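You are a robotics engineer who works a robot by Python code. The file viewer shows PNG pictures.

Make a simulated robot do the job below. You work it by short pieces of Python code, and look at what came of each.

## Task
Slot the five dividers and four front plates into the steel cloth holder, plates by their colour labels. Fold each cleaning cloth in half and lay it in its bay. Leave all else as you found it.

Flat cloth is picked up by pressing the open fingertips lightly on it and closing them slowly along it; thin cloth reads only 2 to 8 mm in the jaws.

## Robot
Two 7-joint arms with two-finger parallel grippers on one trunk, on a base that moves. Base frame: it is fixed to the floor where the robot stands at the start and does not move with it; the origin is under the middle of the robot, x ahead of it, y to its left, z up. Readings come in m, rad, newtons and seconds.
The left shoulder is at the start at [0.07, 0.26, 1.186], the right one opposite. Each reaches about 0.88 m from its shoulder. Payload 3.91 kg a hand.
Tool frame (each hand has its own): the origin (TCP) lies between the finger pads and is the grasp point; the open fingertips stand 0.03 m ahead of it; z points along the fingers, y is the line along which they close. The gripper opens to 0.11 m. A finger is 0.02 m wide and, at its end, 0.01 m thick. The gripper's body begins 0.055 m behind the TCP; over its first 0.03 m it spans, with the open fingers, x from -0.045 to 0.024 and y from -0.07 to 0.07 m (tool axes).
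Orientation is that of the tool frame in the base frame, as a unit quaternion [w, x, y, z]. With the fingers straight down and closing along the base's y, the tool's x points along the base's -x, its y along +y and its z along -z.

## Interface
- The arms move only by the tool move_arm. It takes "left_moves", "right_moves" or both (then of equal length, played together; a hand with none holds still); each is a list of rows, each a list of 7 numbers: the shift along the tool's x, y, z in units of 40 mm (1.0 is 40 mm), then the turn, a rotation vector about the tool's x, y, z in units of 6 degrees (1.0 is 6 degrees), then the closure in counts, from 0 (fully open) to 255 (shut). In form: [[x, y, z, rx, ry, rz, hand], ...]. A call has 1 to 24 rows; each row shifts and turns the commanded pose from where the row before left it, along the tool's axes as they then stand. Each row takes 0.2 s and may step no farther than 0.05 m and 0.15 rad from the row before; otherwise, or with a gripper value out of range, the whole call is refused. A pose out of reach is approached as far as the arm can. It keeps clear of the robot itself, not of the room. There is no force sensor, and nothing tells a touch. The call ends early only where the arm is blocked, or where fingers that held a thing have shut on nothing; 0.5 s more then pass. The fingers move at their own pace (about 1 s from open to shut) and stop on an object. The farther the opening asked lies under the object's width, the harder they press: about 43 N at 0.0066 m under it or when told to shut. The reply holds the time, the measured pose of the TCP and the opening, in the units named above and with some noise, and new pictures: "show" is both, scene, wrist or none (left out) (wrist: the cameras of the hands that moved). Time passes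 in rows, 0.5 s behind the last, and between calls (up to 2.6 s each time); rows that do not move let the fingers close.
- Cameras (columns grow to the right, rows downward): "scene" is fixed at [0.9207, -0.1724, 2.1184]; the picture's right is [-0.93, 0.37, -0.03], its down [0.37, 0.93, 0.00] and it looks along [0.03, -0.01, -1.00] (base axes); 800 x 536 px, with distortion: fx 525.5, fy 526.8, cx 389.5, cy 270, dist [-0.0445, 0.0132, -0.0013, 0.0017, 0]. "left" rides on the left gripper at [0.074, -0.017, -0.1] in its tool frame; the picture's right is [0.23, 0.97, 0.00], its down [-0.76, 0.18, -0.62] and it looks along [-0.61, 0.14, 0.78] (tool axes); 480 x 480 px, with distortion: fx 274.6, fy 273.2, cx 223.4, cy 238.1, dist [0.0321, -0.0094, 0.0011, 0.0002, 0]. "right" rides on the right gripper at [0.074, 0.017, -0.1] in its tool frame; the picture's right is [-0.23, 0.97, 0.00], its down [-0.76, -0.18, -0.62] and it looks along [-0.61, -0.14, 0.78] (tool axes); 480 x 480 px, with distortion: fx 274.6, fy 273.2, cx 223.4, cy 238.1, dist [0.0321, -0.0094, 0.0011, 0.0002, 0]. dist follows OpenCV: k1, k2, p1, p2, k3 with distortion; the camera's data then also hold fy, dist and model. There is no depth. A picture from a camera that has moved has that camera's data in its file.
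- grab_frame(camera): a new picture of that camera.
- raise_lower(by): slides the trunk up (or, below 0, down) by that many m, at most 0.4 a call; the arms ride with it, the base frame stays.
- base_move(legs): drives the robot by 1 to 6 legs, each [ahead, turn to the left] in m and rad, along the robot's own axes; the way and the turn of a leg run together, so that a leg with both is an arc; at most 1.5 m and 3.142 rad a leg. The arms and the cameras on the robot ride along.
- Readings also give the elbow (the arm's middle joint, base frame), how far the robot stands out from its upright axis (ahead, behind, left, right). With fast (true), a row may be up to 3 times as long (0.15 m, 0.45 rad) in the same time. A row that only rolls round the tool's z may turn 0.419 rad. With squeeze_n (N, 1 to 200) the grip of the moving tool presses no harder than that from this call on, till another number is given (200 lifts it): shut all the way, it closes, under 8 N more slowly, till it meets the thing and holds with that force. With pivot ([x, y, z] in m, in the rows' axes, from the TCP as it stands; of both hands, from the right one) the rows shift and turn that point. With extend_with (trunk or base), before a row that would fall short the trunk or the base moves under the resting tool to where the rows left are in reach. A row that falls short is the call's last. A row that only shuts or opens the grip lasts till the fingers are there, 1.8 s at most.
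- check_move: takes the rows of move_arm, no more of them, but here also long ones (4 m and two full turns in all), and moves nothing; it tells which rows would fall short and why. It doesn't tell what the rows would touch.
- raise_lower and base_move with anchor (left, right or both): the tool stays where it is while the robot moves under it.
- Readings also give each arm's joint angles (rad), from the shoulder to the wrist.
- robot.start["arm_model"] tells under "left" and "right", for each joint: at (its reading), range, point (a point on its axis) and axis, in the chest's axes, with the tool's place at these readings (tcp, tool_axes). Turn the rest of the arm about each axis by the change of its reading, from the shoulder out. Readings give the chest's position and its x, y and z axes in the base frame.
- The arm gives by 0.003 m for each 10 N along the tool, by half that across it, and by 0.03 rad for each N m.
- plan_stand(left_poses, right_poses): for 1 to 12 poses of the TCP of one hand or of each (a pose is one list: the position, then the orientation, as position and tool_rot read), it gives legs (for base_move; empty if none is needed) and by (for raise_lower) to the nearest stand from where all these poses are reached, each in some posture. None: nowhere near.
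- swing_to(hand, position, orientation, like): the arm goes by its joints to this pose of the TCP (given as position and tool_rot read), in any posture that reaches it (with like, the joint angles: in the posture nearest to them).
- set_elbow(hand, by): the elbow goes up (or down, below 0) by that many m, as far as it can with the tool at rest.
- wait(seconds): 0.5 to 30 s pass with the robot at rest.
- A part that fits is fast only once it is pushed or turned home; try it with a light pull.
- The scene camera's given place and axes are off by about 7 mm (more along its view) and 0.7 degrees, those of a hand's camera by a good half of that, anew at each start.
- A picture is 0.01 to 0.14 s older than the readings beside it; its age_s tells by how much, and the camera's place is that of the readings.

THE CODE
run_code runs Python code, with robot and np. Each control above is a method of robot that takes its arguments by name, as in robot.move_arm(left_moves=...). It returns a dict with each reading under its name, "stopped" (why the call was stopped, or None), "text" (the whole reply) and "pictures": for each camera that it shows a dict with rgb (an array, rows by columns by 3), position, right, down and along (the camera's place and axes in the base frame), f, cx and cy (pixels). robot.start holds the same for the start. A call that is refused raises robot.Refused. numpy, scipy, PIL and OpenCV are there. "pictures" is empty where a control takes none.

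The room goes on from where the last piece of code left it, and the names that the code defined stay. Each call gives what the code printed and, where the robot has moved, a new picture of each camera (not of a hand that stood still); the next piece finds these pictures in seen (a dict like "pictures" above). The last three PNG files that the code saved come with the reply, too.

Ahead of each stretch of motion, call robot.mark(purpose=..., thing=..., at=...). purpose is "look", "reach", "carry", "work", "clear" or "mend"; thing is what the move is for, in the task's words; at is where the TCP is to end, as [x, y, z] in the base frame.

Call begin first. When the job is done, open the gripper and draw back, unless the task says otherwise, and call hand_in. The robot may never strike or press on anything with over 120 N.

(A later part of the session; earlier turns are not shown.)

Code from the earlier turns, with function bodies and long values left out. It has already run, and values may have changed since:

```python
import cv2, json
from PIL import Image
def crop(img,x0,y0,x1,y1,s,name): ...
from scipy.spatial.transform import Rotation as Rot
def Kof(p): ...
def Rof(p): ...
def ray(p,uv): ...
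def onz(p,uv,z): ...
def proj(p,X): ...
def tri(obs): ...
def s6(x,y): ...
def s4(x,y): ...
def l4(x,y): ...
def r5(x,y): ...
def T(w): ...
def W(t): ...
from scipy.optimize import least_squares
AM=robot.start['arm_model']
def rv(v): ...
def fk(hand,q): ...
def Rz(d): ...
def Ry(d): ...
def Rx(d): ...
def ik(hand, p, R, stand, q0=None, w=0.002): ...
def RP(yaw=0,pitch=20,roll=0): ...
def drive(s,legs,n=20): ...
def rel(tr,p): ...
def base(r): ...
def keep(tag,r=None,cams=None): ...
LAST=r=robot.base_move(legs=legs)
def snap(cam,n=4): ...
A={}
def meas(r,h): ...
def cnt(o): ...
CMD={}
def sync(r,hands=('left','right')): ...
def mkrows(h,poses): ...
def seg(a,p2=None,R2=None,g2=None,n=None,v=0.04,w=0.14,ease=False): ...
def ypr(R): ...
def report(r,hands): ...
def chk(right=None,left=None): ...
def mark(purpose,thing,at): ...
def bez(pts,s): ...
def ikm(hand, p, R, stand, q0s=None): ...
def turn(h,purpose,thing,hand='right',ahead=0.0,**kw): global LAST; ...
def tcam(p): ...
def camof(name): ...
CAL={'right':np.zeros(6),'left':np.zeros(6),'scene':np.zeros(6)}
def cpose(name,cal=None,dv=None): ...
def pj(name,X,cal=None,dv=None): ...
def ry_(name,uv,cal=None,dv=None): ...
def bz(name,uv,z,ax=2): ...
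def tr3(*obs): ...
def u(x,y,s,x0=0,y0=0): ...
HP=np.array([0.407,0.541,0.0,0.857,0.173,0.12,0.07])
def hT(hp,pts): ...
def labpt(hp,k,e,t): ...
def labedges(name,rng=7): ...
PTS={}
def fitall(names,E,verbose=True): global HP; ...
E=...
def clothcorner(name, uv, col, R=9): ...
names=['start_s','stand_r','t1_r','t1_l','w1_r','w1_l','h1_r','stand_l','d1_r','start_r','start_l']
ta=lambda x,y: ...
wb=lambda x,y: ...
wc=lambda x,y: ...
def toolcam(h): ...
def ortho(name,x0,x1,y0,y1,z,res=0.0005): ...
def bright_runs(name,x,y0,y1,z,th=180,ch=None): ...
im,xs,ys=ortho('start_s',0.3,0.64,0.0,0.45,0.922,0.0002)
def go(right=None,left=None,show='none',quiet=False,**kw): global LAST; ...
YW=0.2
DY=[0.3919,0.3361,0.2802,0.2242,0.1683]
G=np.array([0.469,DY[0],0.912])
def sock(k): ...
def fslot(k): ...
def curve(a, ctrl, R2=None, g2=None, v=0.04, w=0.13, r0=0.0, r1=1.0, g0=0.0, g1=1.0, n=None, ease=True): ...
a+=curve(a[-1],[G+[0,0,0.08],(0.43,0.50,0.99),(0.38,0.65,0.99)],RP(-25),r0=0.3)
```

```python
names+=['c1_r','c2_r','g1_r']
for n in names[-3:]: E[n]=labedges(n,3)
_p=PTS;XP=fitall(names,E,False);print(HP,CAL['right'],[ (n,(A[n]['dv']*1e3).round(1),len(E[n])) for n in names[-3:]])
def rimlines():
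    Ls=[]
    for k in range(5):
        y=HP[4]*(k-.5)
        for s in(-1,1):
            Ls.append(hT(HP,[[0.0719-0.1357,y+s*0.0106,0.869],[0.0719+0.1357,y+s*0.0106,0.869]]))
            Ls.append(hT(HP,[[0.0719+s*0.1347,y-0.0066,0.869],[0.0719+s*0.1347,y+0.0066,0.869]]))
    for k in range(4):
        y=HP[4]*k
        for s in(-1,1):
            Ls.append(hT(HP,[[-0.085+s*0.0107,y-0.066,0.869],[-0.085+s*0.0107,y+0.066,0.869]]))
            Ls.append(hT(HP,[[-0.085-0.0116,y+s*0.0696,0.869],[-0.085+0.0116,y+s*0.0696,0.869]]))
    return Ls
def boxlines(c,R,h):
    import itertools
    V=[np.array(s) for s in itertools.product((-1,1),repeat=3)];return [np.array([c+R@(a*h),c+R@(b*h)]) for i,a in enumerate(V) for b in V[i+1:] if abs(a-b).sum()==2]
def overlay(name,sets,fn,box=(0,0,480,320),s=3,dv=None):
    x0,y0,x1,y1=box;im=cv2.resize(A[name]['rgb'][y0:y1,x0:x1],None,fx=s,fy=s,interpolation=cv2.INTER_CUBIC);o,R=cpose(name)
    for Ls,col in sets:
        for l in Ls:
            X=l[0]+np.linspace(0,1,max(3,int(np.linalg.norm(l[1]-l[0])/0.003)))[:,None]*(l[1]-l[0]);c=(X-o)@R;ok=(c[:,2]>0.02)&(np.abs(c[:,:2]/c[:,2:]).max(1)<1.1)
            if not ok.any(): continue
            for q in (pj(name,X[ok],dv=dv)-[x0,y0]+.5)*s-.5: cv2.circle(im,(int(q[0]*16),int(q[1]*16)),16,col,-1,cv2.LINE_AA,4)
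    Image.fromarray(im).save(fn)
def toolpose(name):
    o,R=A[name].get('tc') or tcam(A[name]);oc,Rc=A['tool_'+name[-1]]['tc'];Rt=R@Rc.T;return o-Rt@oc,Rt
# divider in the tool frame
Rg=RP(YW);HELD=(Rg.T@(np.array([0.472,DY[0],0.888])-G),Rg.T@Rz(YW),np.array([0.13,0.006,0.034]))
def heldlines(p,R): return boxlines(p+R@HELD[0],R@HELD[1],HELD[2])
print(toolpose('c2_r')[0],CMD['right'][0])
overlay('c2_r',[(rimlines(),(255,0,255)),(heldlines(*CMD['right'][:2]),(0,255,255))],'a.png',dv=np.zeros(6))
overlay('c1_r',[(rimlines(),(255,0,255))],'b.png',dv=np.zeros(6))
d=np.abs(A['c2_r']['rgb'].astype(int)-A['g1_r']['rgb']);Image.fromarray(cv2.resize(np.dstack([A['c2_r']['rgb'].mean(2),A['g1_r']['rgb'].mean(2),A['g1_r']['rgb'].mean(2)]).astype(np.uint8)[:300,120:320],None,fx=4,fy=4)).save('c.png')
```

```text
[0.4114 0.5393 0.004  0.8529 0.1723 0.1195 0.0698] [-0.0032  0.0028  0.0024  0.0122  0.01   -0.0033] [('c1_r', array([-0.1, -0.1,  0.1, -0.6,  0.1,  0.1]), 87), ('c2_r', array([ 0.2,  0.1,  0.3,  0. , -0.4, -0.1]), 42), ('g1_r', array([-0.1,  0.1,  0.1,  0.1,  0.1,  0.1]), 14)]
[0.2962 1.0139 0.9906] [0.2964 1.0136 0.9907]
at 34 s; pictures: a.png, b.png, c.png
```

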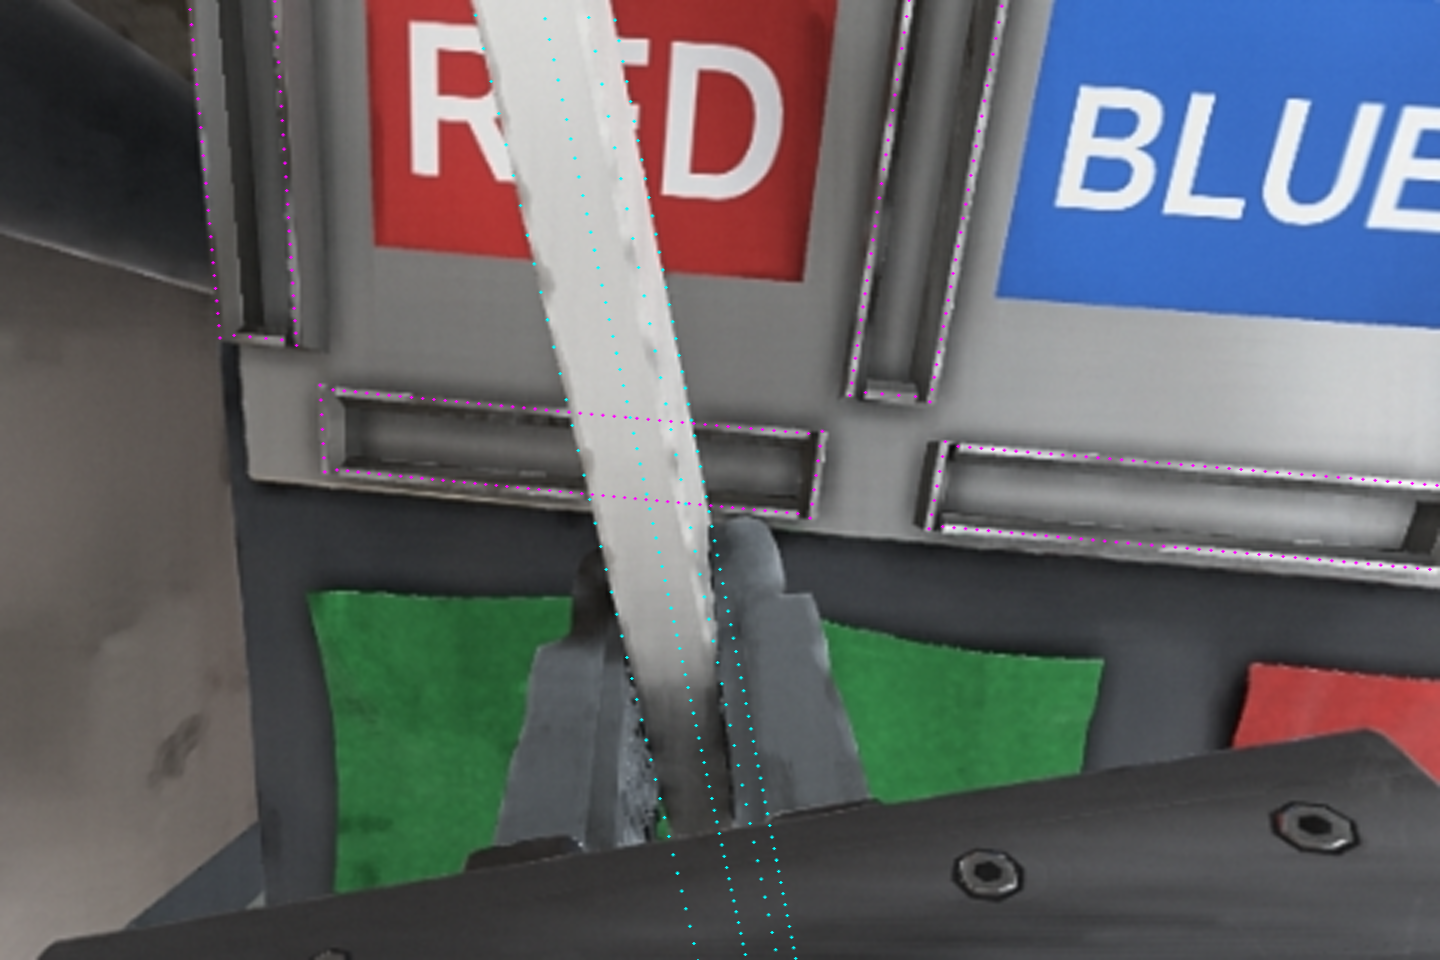

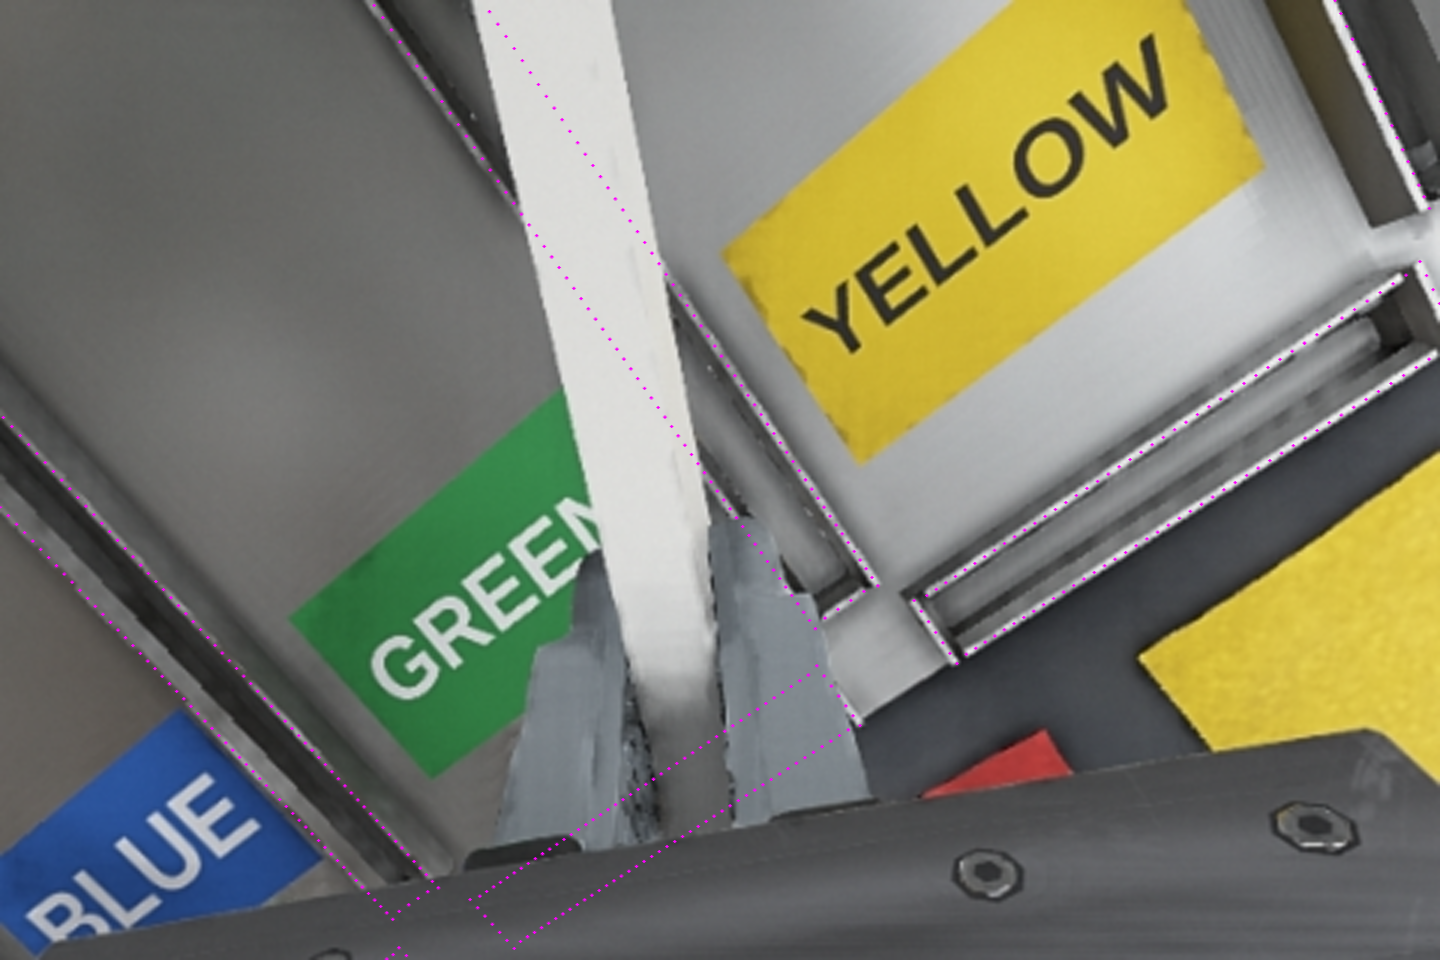

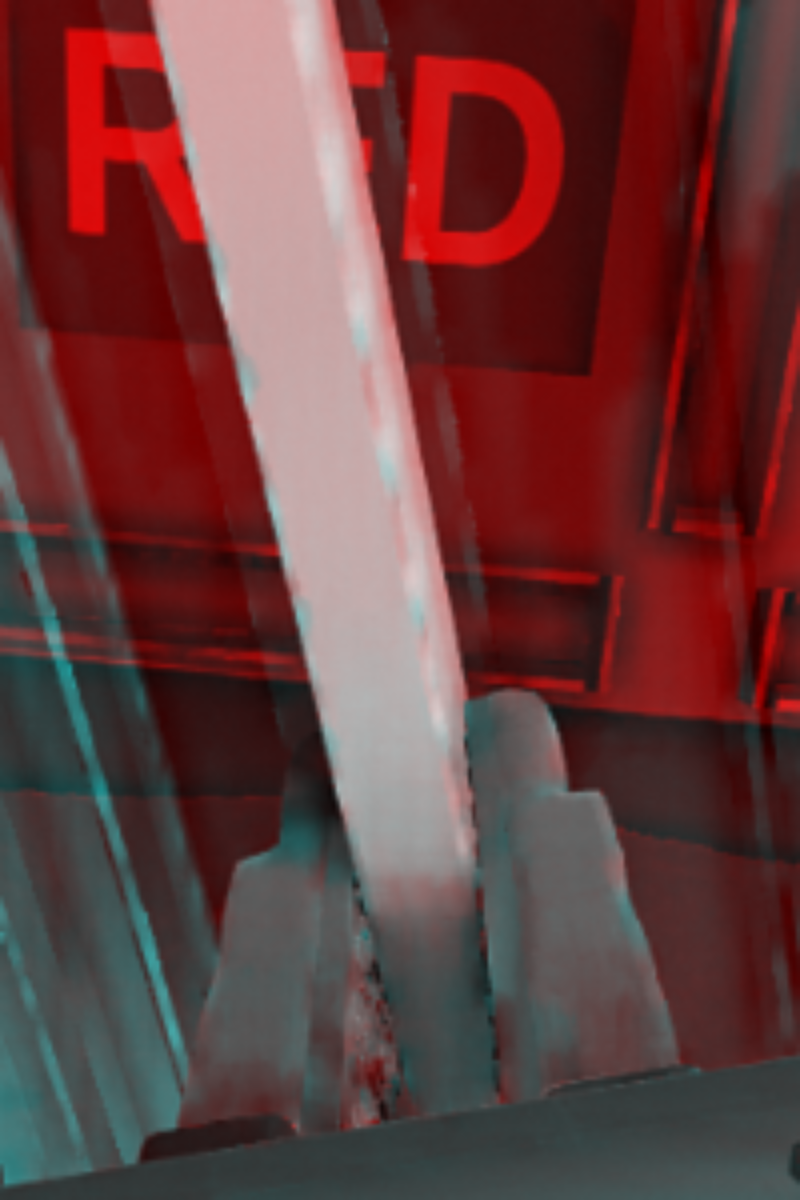

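```python
print('wall foot',bz('c2_l',[(170,128),(205,117),(225,124),(300,92),(400,52)],0))
def vline(o1,o2):
    Aa=np.zeros((2,2));b=np.zeros(2)
    for n,uv in(o1,o2):
        o,d=ry_(n,uv);d=d[0,:2]/np.linalg.norm(d[0,:2]);M=np.eye(2)-np.outer(d,d);Aa+=M;b+=M@o[:2]
    return np.linalg.solve(Aa,b)
print('pipe',vline(('start_s',(20,251)),('c2_r',(40,55))))
YW=np.degrees(HP[2]);S4=sock(4)+[-0.003,0,0.912]
a=curve(CMD['right'],[(0.42,1.12,0.99),S4+[0,0,0.07],S4+[0,0,0.024]],RP(YW),r1=0.7)
chk(right=a+[[S4-[0,0,0.02],RP(YW),255.]])
```

```text
wall foot [[ 0.2317  1.2813  0.    ]
 [ 0.0737  1.305   0.    ]
 [ 0.009   1.3661  0.    ]
 [-0.313   1.3822  0.    ]
 [-0.6762  1.4101  0.    ]]
pipe [0.4041 1.2374]
every row is in reach
at 34 s; pictures: scene
```

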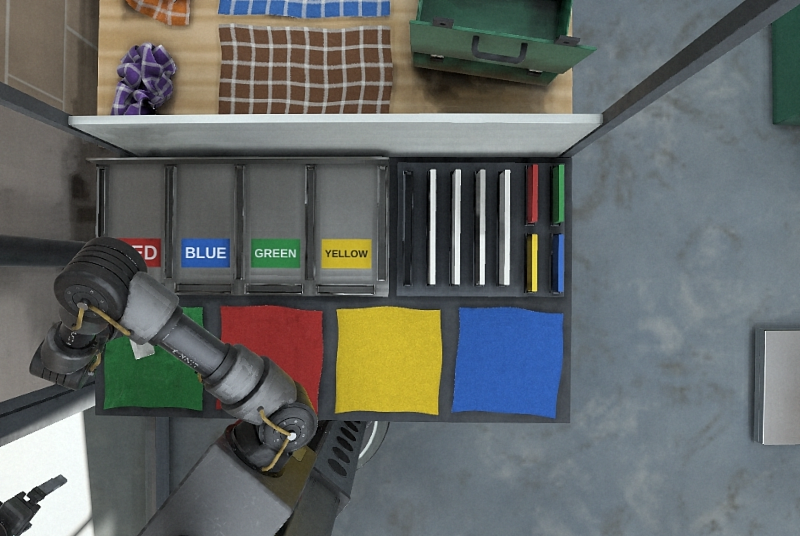

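```python
def gam(im,g=0.55): return (255*(im/255.)**g).astype(np.uint8)
A['c2_s']=snap('scene')
crop(gam(A['c2_r']['rgb']),0,0,120,130,8,'a.png')
crop(gam(A['stand_s']['rgb']),0,200,240,400,6,'b.png')
crop(gam(A['w1_l']['rgb']),200,180,360,320,8,'c.png')
```

```text
at 34 s; pictures: a.png, b.png, c.png
```

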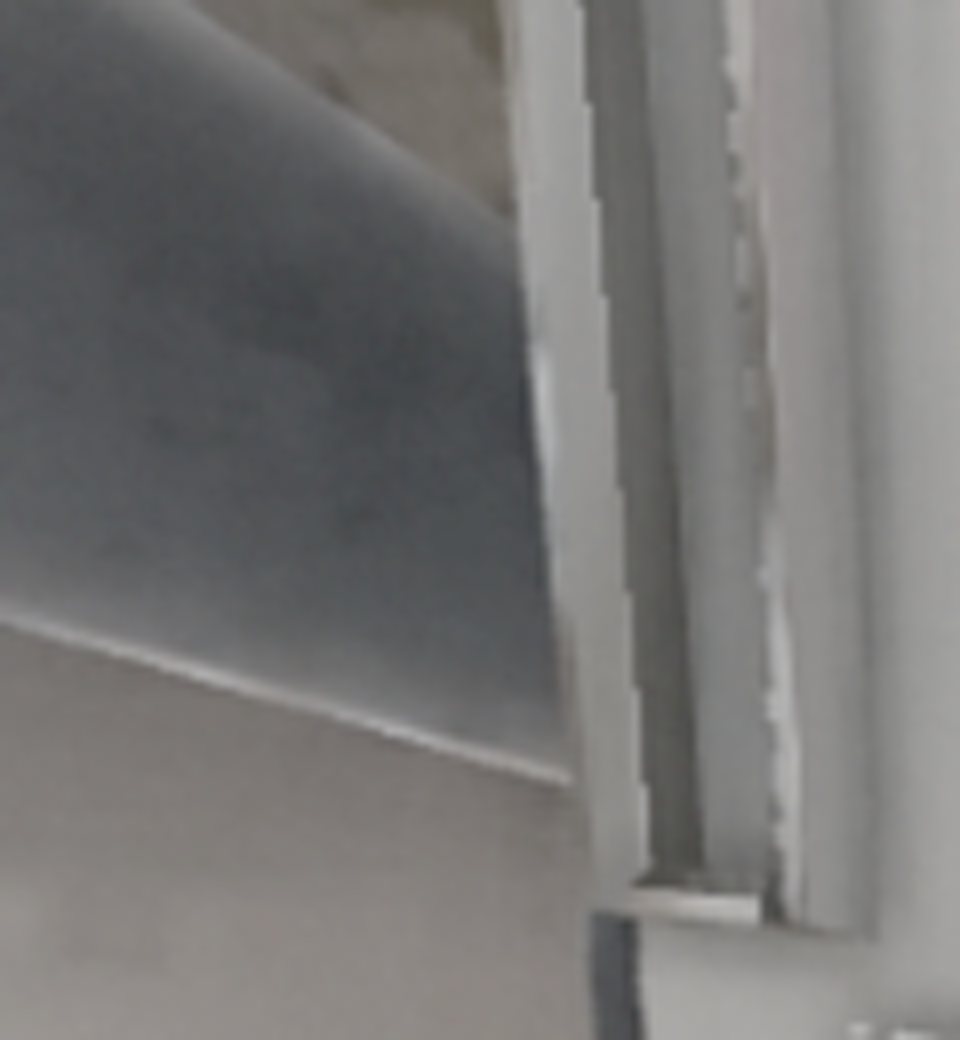

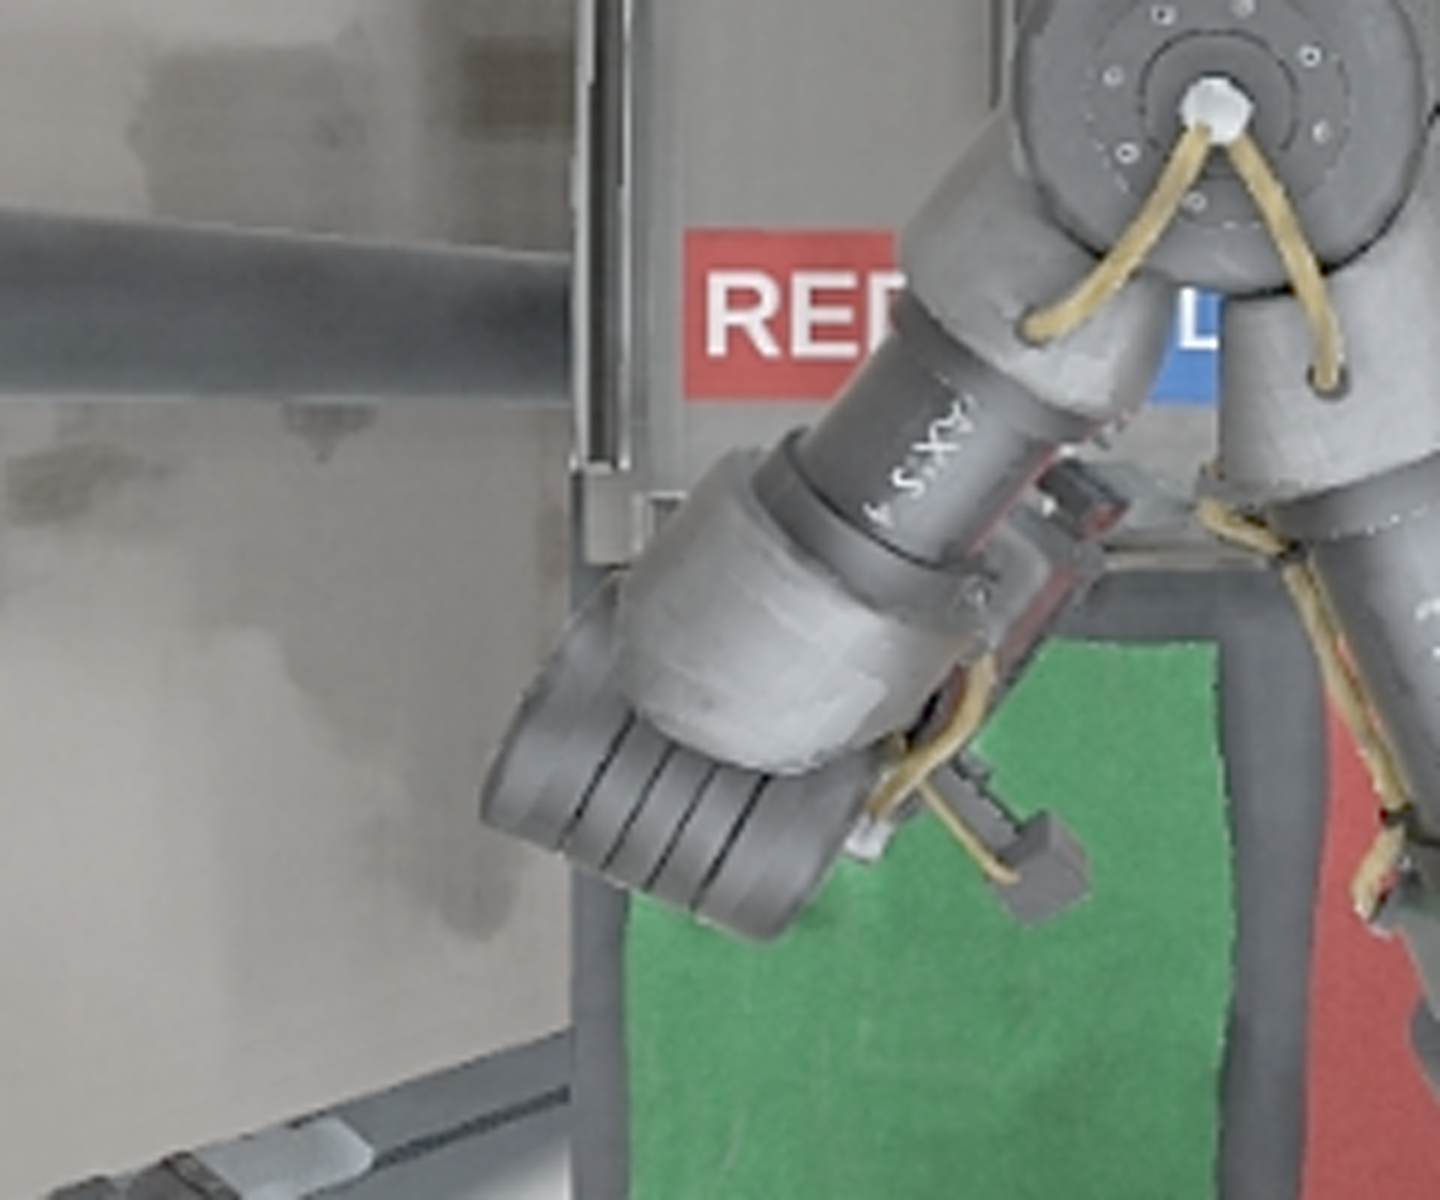

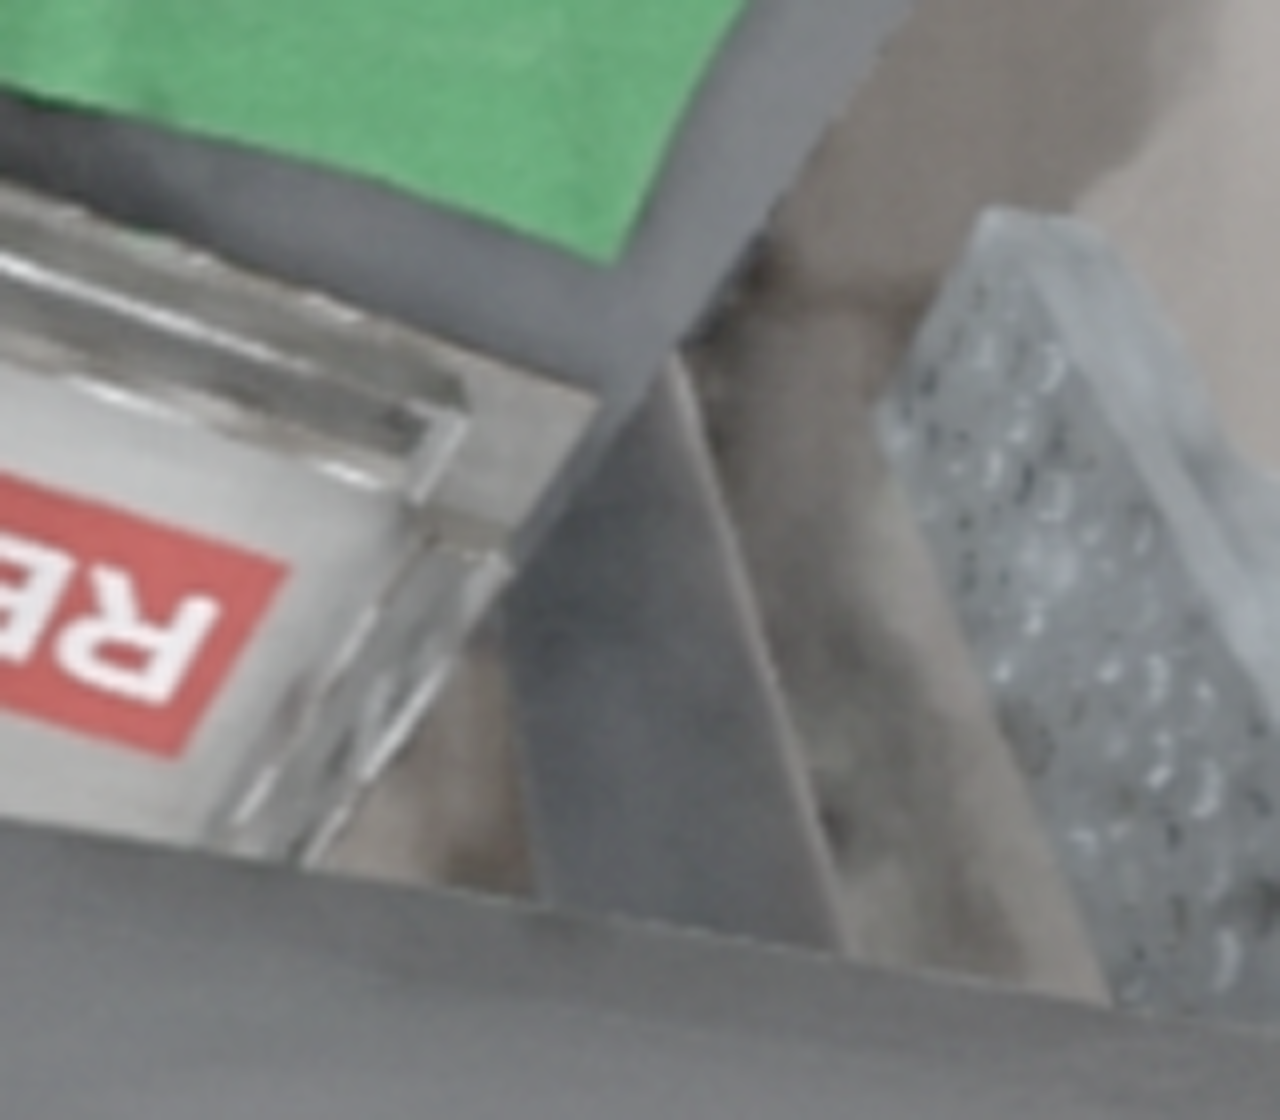

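```python
crop(gam(A['start_s']['rgb'],.7),610,60,780,190,8,'a.png')
crop(gam(A['start_s']['rgb'],.7),650,250,800,360,8,'b.png')
crop(gam(A['c2_s']['rgb'],.7),0,220,220,420,6,'c.png')
print(bz('tool_r',[(5,315),(15,310),(462,243),(478,257)],-0.055))
```

```text
[[ 0.0238 -0.0551 -0.055 ]
 [ 0.025  -0.0512 -0.055 ]
 [ 0.0238  0.0546 -0.055 ]
 [ 0.0187  0.0591 -0.055 ]]
at 34 s; pictures: a.png, b.png, c.png
```

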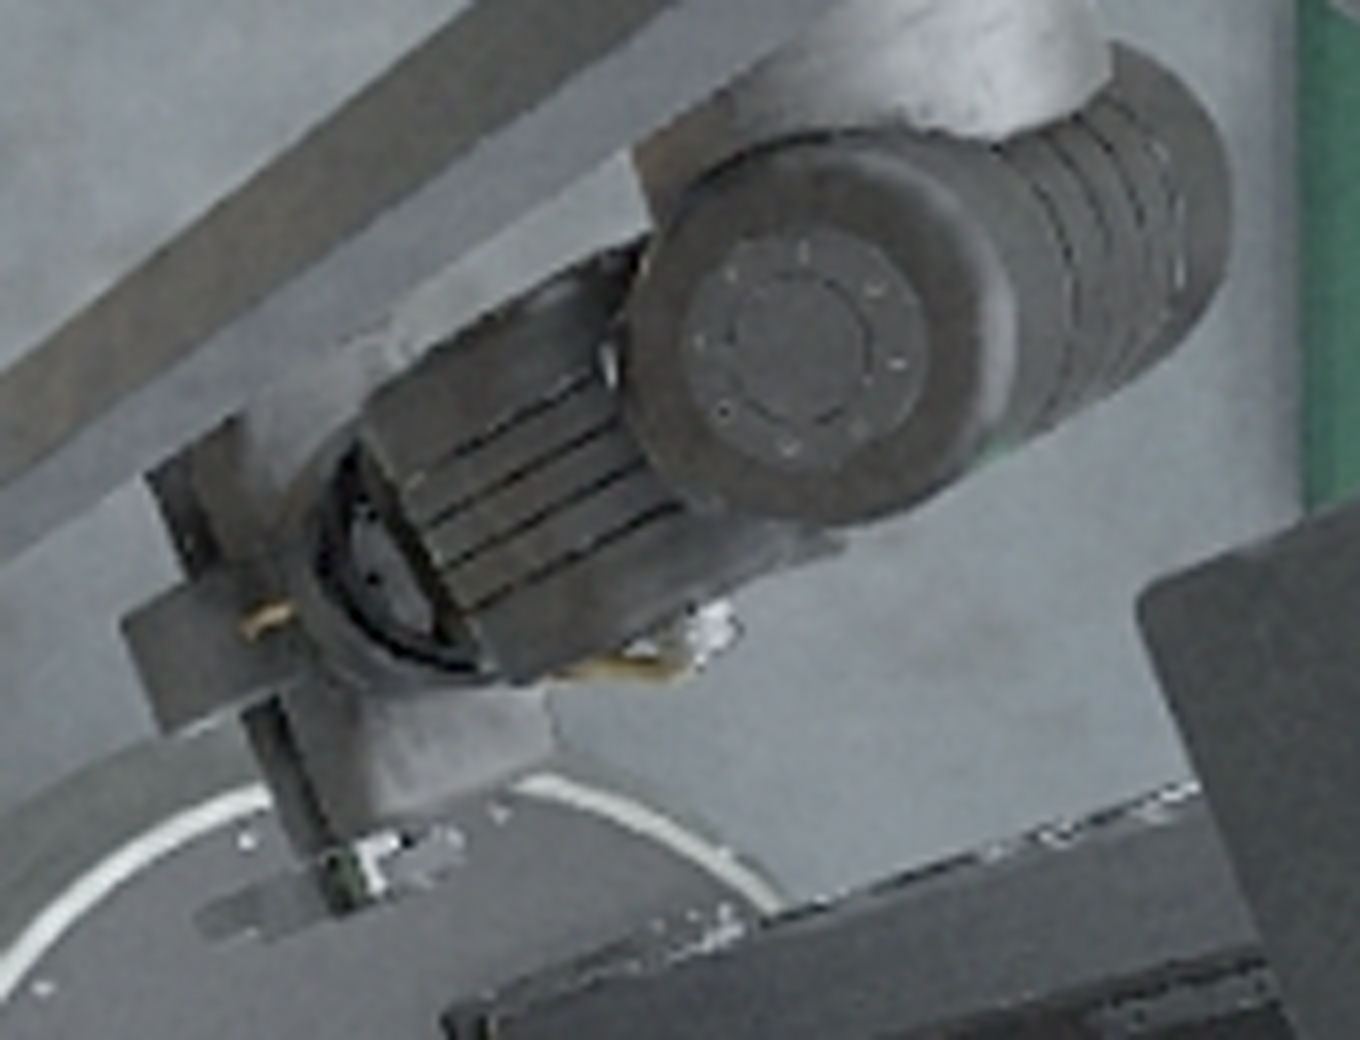

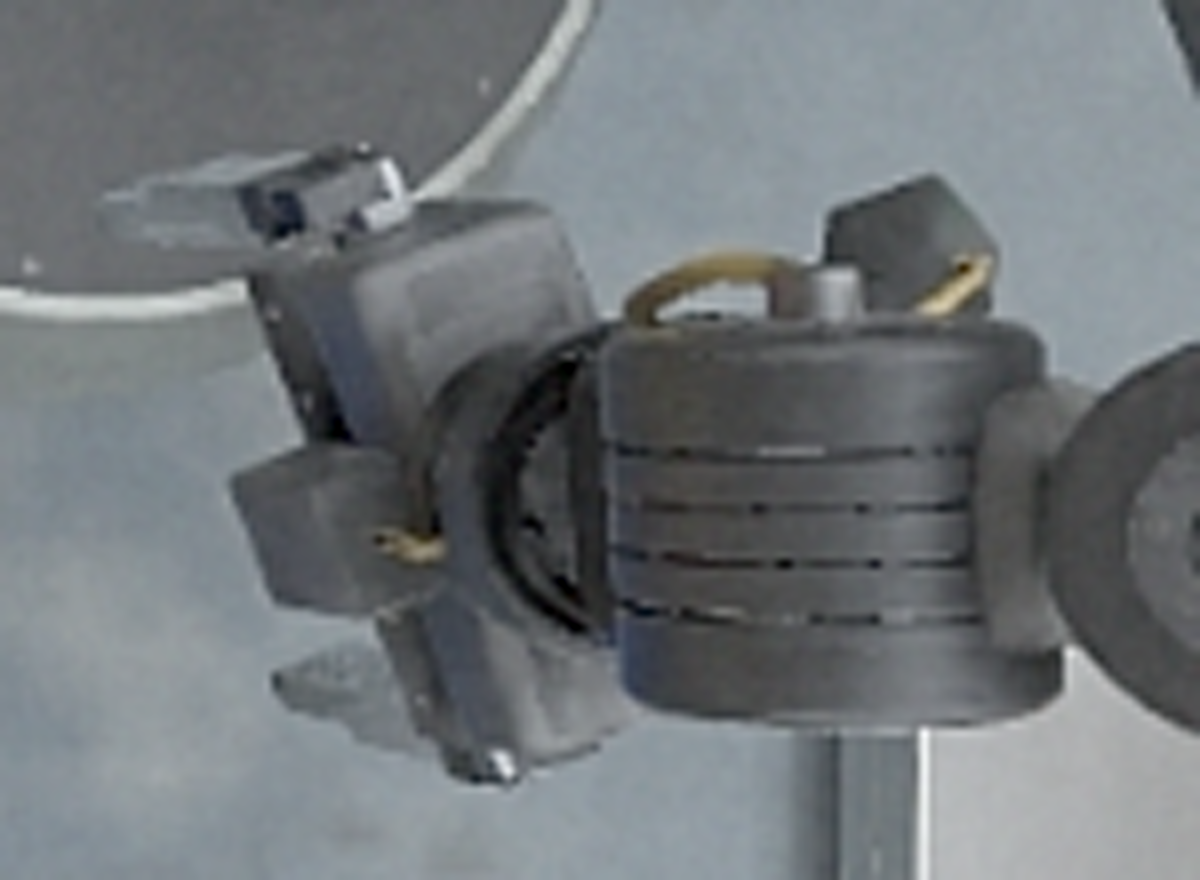

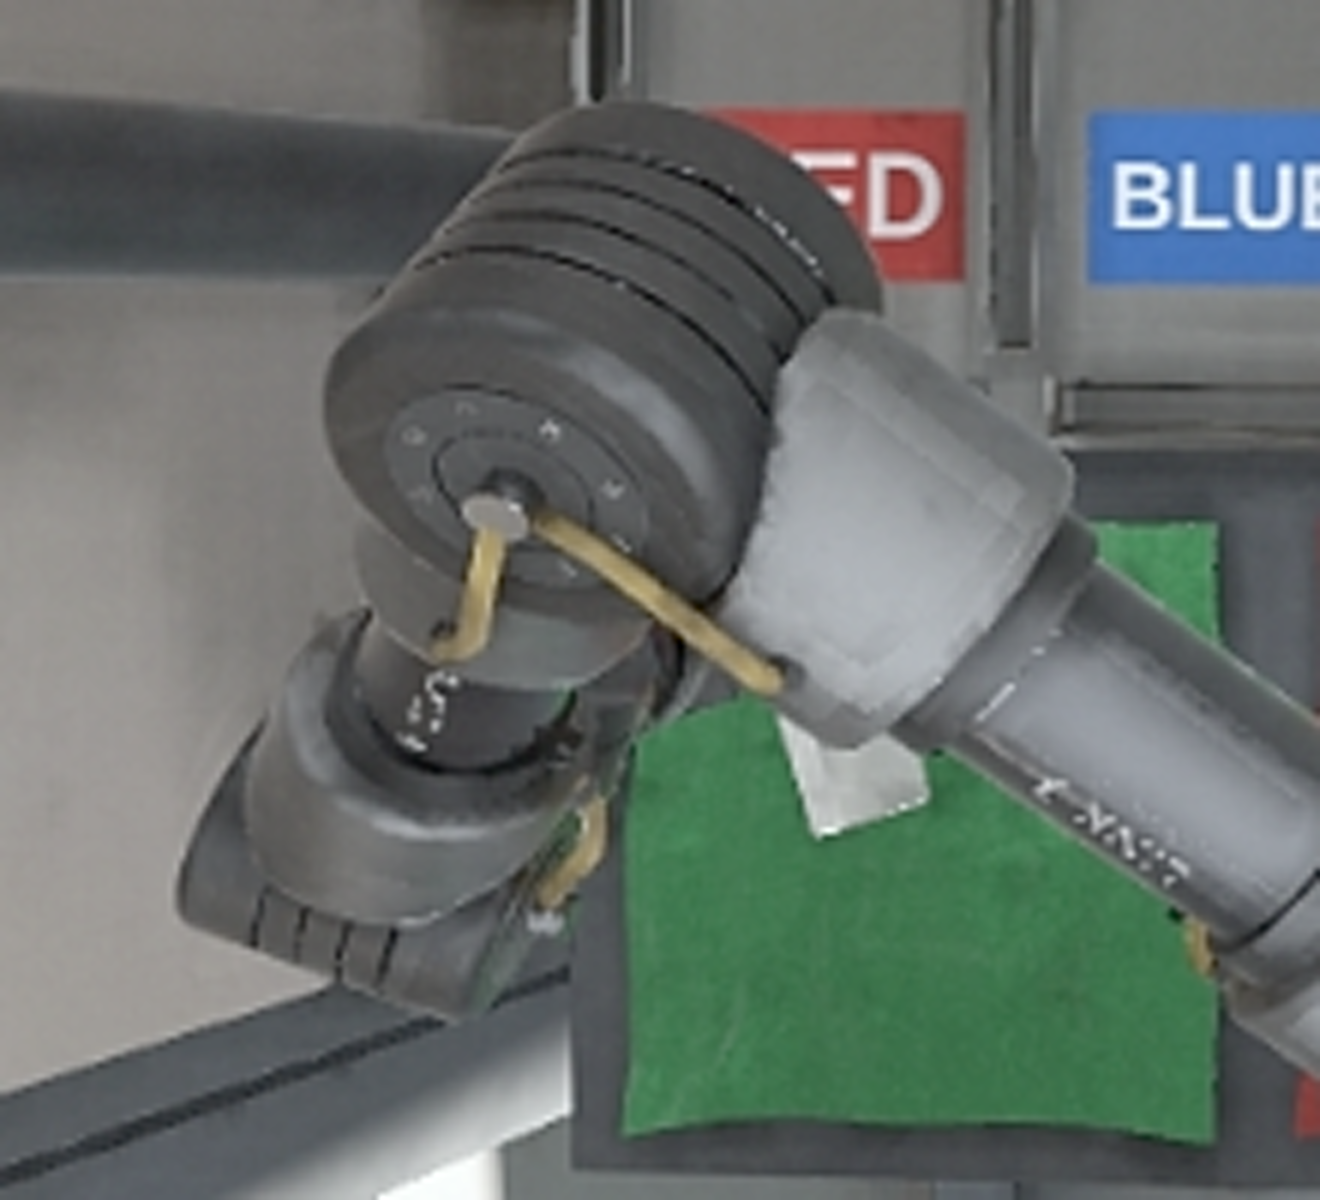

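```python
ed=[('c2_r',u(175,0,8)),('c2_r',u(510,215,8)),('c2_r',u(10,622,8)),('c2_r',u(565,785,8)),
    ('stand_s',u(10,208,6,0,200)),('stand_s',u(560,252,6,0,200)),('stand_s',u(10,399,6,0,200)),('stand_s',u(560,404,6,0,200)),
    ('w1_l',u(500,620,8,200,180)),('w1_l',u(538,895,8,200,180)),('w1_l',u(685,360,8,200,180)),('w1_l',u(852,945,8,200,180))]
def fp(x):
    out=[]
    for n,uv in ed:
        o,d=ry_(n,uv);d=d[0,:2]/np.linalg.norm(d[0,:2]);v=x[:2]-o[:2];out.append(abs(d[0]*v[1]-d[1]*v[0])-x[2])
    return out
s=least_squares(fp,[0.404,1.24,0.03]);PIPE=s.x;print(PIPE,(s.fun*1e3).round(1))
def cyl(c,ax,r,hl):
    ax=ax/np.linalg.norm(ax);a=np.cross(ax,[0.3,0.5,0.8]);a/=np.linalg.norm(a);b=np.cross(ax,a);t=np.linspace(0,2*np.pi,24,endpoint=False)
    return np.concatenate([c+ax*h+rr*(np.outer(np.cos(t),a)+np.outer(np.sin(t),b)) for h in(-hl,0,hl) for rr in(r,r/2)])
def fkax(hand,q):
    m=AM[hand];R=np.eye(3);ax=[]
    for i in range(7):
        a=np.array(m['axis'][i]);a=a/np.linalg.norm(a);ax.append(R@a);R=R@rv(a*(q[i]-m['at'][i]))
    return np.array(ax)
def armcloud(hand,q,st):
    p,R,pts=fk(hand,q);ax=fkax(hand,q);Rc=Rz(st[2]);c=np.array([st[0],st[1],st[3]])
    body=np.array([[x,y,z] for x in(-.024,0,.024) for y in(-.061,.061) for z in(-.055,-.08,-.105)]+[[-.045,y,z] for y in(-.016,.016) for z in(-.07,-.11)]+[[.074+x,AMC[hand]+y,-.1+z] for x in(-.015,.03) for y in(-.025,.025) for z in(-.035,.015)])
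    C=dict(body=p+body@R.T,j7=cyl(pts[6],ax[6],.046,.03),j6=cyl(pts[5],ax[5],.048,.044),peg=cyl(pts[5],ax[5],.008,.058),j5=cyl(pts[4],ax[4],.048,.046),elbow=cyl(pts[3],ax[3],.06,.06),
           fore=cyl((pts[3]+pts[4])/2,pts[4]-pts[3],.05,.08),upper=cyl((pts[3]+pts[2])/2,pts[3]-pts[2],.055,.1))
    return {k:v@Rc.T+c for k,v in C.items()}
AMC=dict(right=.017,left=-.017)
st=base(LAST)
for q0 in([1.73,0.06,-2.27,0.87,-1.19,0.21,0.2],):
  for dz in(0,0.03,0.08):
    q,e,m=ikm('right',S4+[0,0,dz],RP(YW),st,[q0]);print(q.round(2),{k:round(float((np.linalg.norm(v[:,:2]-PIPE[:2],axis=1)-PIPE[2]).min()),3) for k,v in armcloud('right',q,st).items()})
```

```text
[0.404  1.2299 0.0336] [-0.2  0.6  0.5  0.6 -1.4  0.9 -0.5 -0.7 -0.7  0.8  1.  -0.9]
[ 1.73  0.02 -2.28  0.83 -1.19  0.23  0.18] {'body': -0.003, 'j7': 0.01, 'j6': 0.007, 'peg': -0.004, 'j5': 0.002, 'elbow': 0.217, 'fore': 0.083, 'upper': 0.301}
[ 1.79  0.02 -2.29  0.86 -1.21  0.28  0.18] {'body': -0.003, 'j7': 0.01, 'j6': 0.007, 'peg': -0.004, 'j5': 0.003, 'elbow': 0.222, 'fore': 0.086, 'upper': 0.302}
[ 1.88  0.01 -2.32  0.87 -1.24  0.36  0.17] {'body': -0.003, 'j7': 0.01, 'j6': 0.007, 'peg': -0.004, 'j5': 0.006, 'elbow': 0.231, 'fore': 0.091, 'upper': 0.305}
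at 34 s; pictures: none, as the robot has not moved
```

```python
S3=sock(3)+[-0.003,0,0.912]
a=curve(CMD['right'],[(0.40,0.985,0.99),S3+[0,0,0.07],S3+[0,0,0.024]],RP(YW),r1=0.7)
chk(right=a+[[S3-[0,0,0.02],RP(YW),255.]])
mark('carry','first divider',S3)
r=go(right=a)
A['o1_r']=snap('right')
overlay('o1_r',[(rimlines(),(255,0,255)),(heldlines(*meas(r,'right')),(0,255,255))],'a.png',dv=np.zeros(6))
```

```text
every row is in reach
right p [0.4786 0.9698 0.9363] ypr [ 0.08 20.12  0.12] open 0.0116 err mm [ 0.  -0.5  0.3] deg [ 0.12 -0.12 -0.15] q [1.962, 0.492, -2.262, 1.747, -1.196, -0.052, 0.51] elb [0.44 0.77 1.3 ]
t 35.9 stopped None chest z 1.1847
at 36 s; pictures: scene, right, a.png
```

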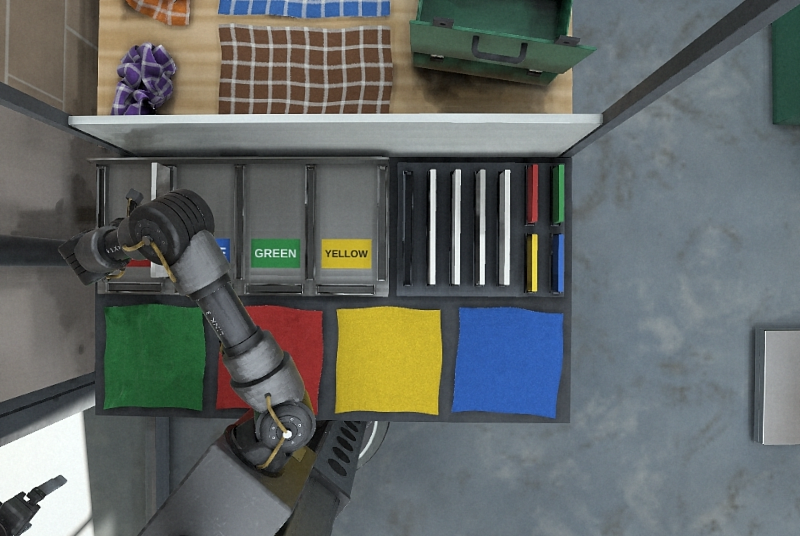

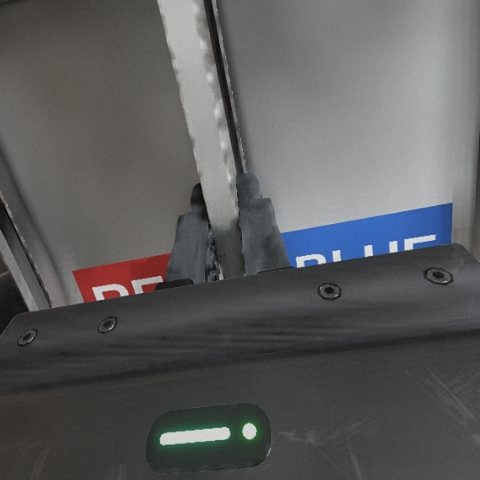

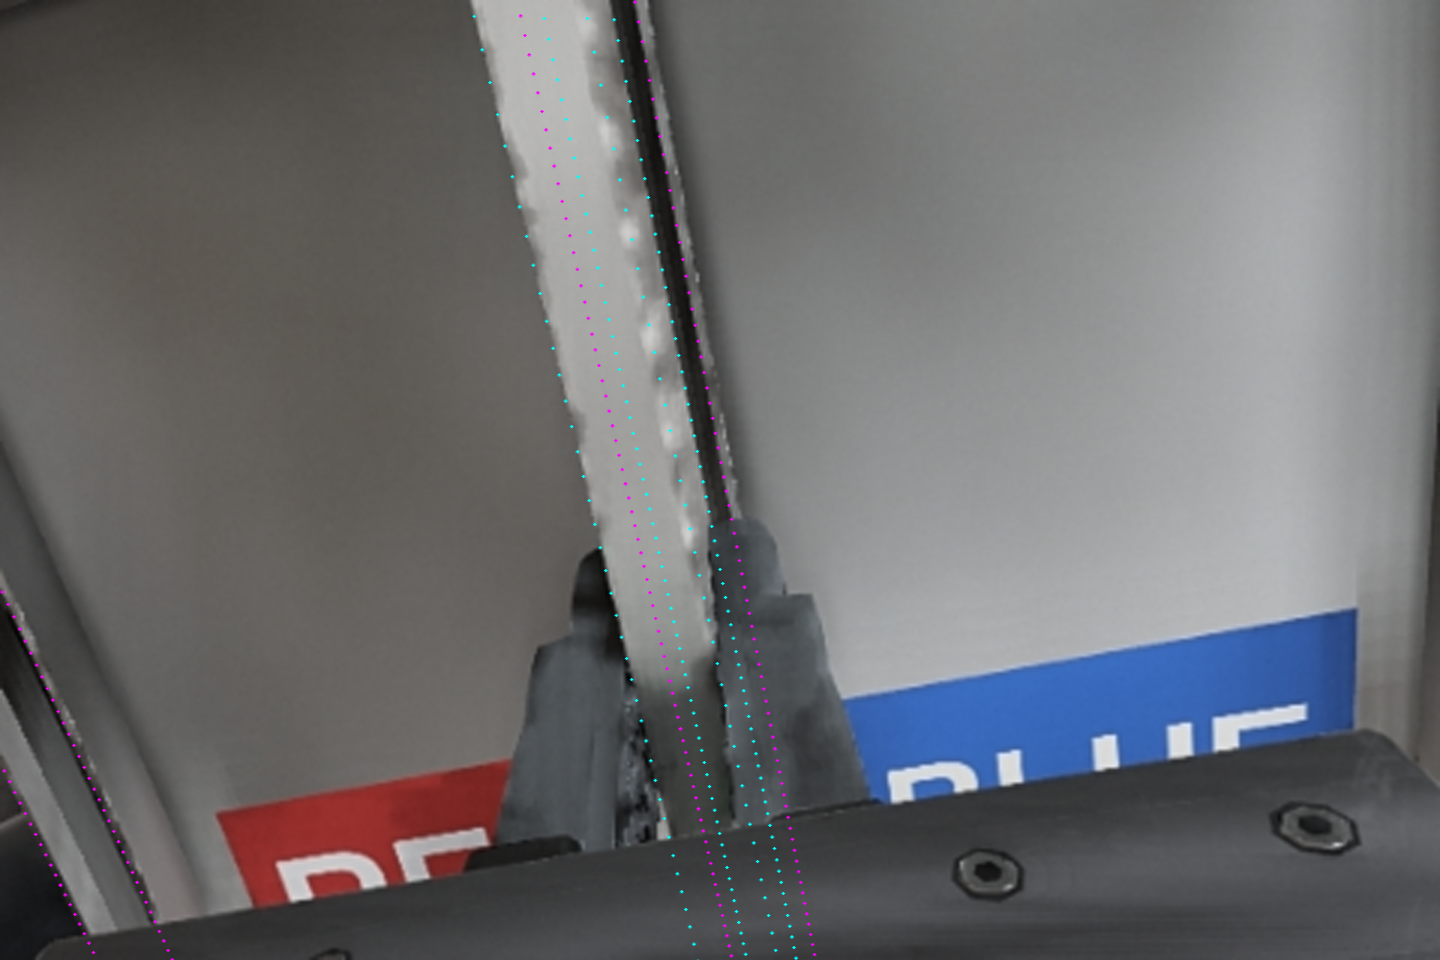

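```python
def loc(name):
    A[name]['dv']=np.zeros(6);ee=labedges(name,4)
    if len(ee)<5: return None
    X=np.zeros((len(ee),3))
    for e in range(4):
        m=ee[:,1]==e
        if m.any(): X[m]=labpt(HP,ee[m,0],e,ee[m,2])
    def f(dv):
        z=((pj(name,X,dv=dv)-ee[:,3:5])*ee[:,5:7]).sum(1)/0.2;return np.r_[np.sign(z)*np.sqrt(np.log1p(z*z)),dv/np.array([.003]*3+[.0015]*3)]
    dv=least_squares(f,np.zeros(6),x_scale=1e-3).x;A[name]['dv']=dv
    p,R=toolpose(name);o=A[name]['tc'][0];return o+dv[:3]+rv(dv[3:])@(p-o),len(ee)
print(loc('o1_r'))
mark('work','first divider (press home)',S3)
r=go(right=seg(CMD['right'],S3,n=3));A['i1_r']=snap('right');print(loc('i1_r'))
r=go(right=seg(CMD['right'],S3-[0,0,0.008],n=2));A['i2_r']=snap('right');print(loc('i2_r'))
overlay('i2_r',[(rimlines(),(255,0,255)),(heldlines(*toolpose('i2_r')),(0,255,255))],'a.png',dv=np.zeros(6))
```

```text
(array([0.4788, 0.9707, 0.936 ]), 32)
right p [0.479  0.9702 0.9121] ypr [ 0.08 19.97  0.09] open 0.0116 err mm [ 0.4 -0.1  0.1] deg [ 0.09  0.04 -0.15] q [1.911, 0.487, -2.269, 1.73, -1.171, -0.091, 0.51] elb [0.44 0.77 1.28]
t 36.8 stopped None chest z 1.1847
(array([0.4783, 0.9727, 0.9102]), 28)
right p [0.4784 0.9702 0.9121] ypr [ 0.08 20.12  0.12] open 0.0116 err mm [-0.1 -0.1  8.1] deg [ 0.12 -0.12 -0.15] q [1.892, 0.496, -2.238, 1.719, -1.196, -0.101, 0.497] elb [0.44 0.77 1.28]
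t 37.6 stopped None chest z 1.1853
(array([0.4777, 0.9726, 0.9102]), 28)
at 38 s; pictures: scene, right, a.png
```

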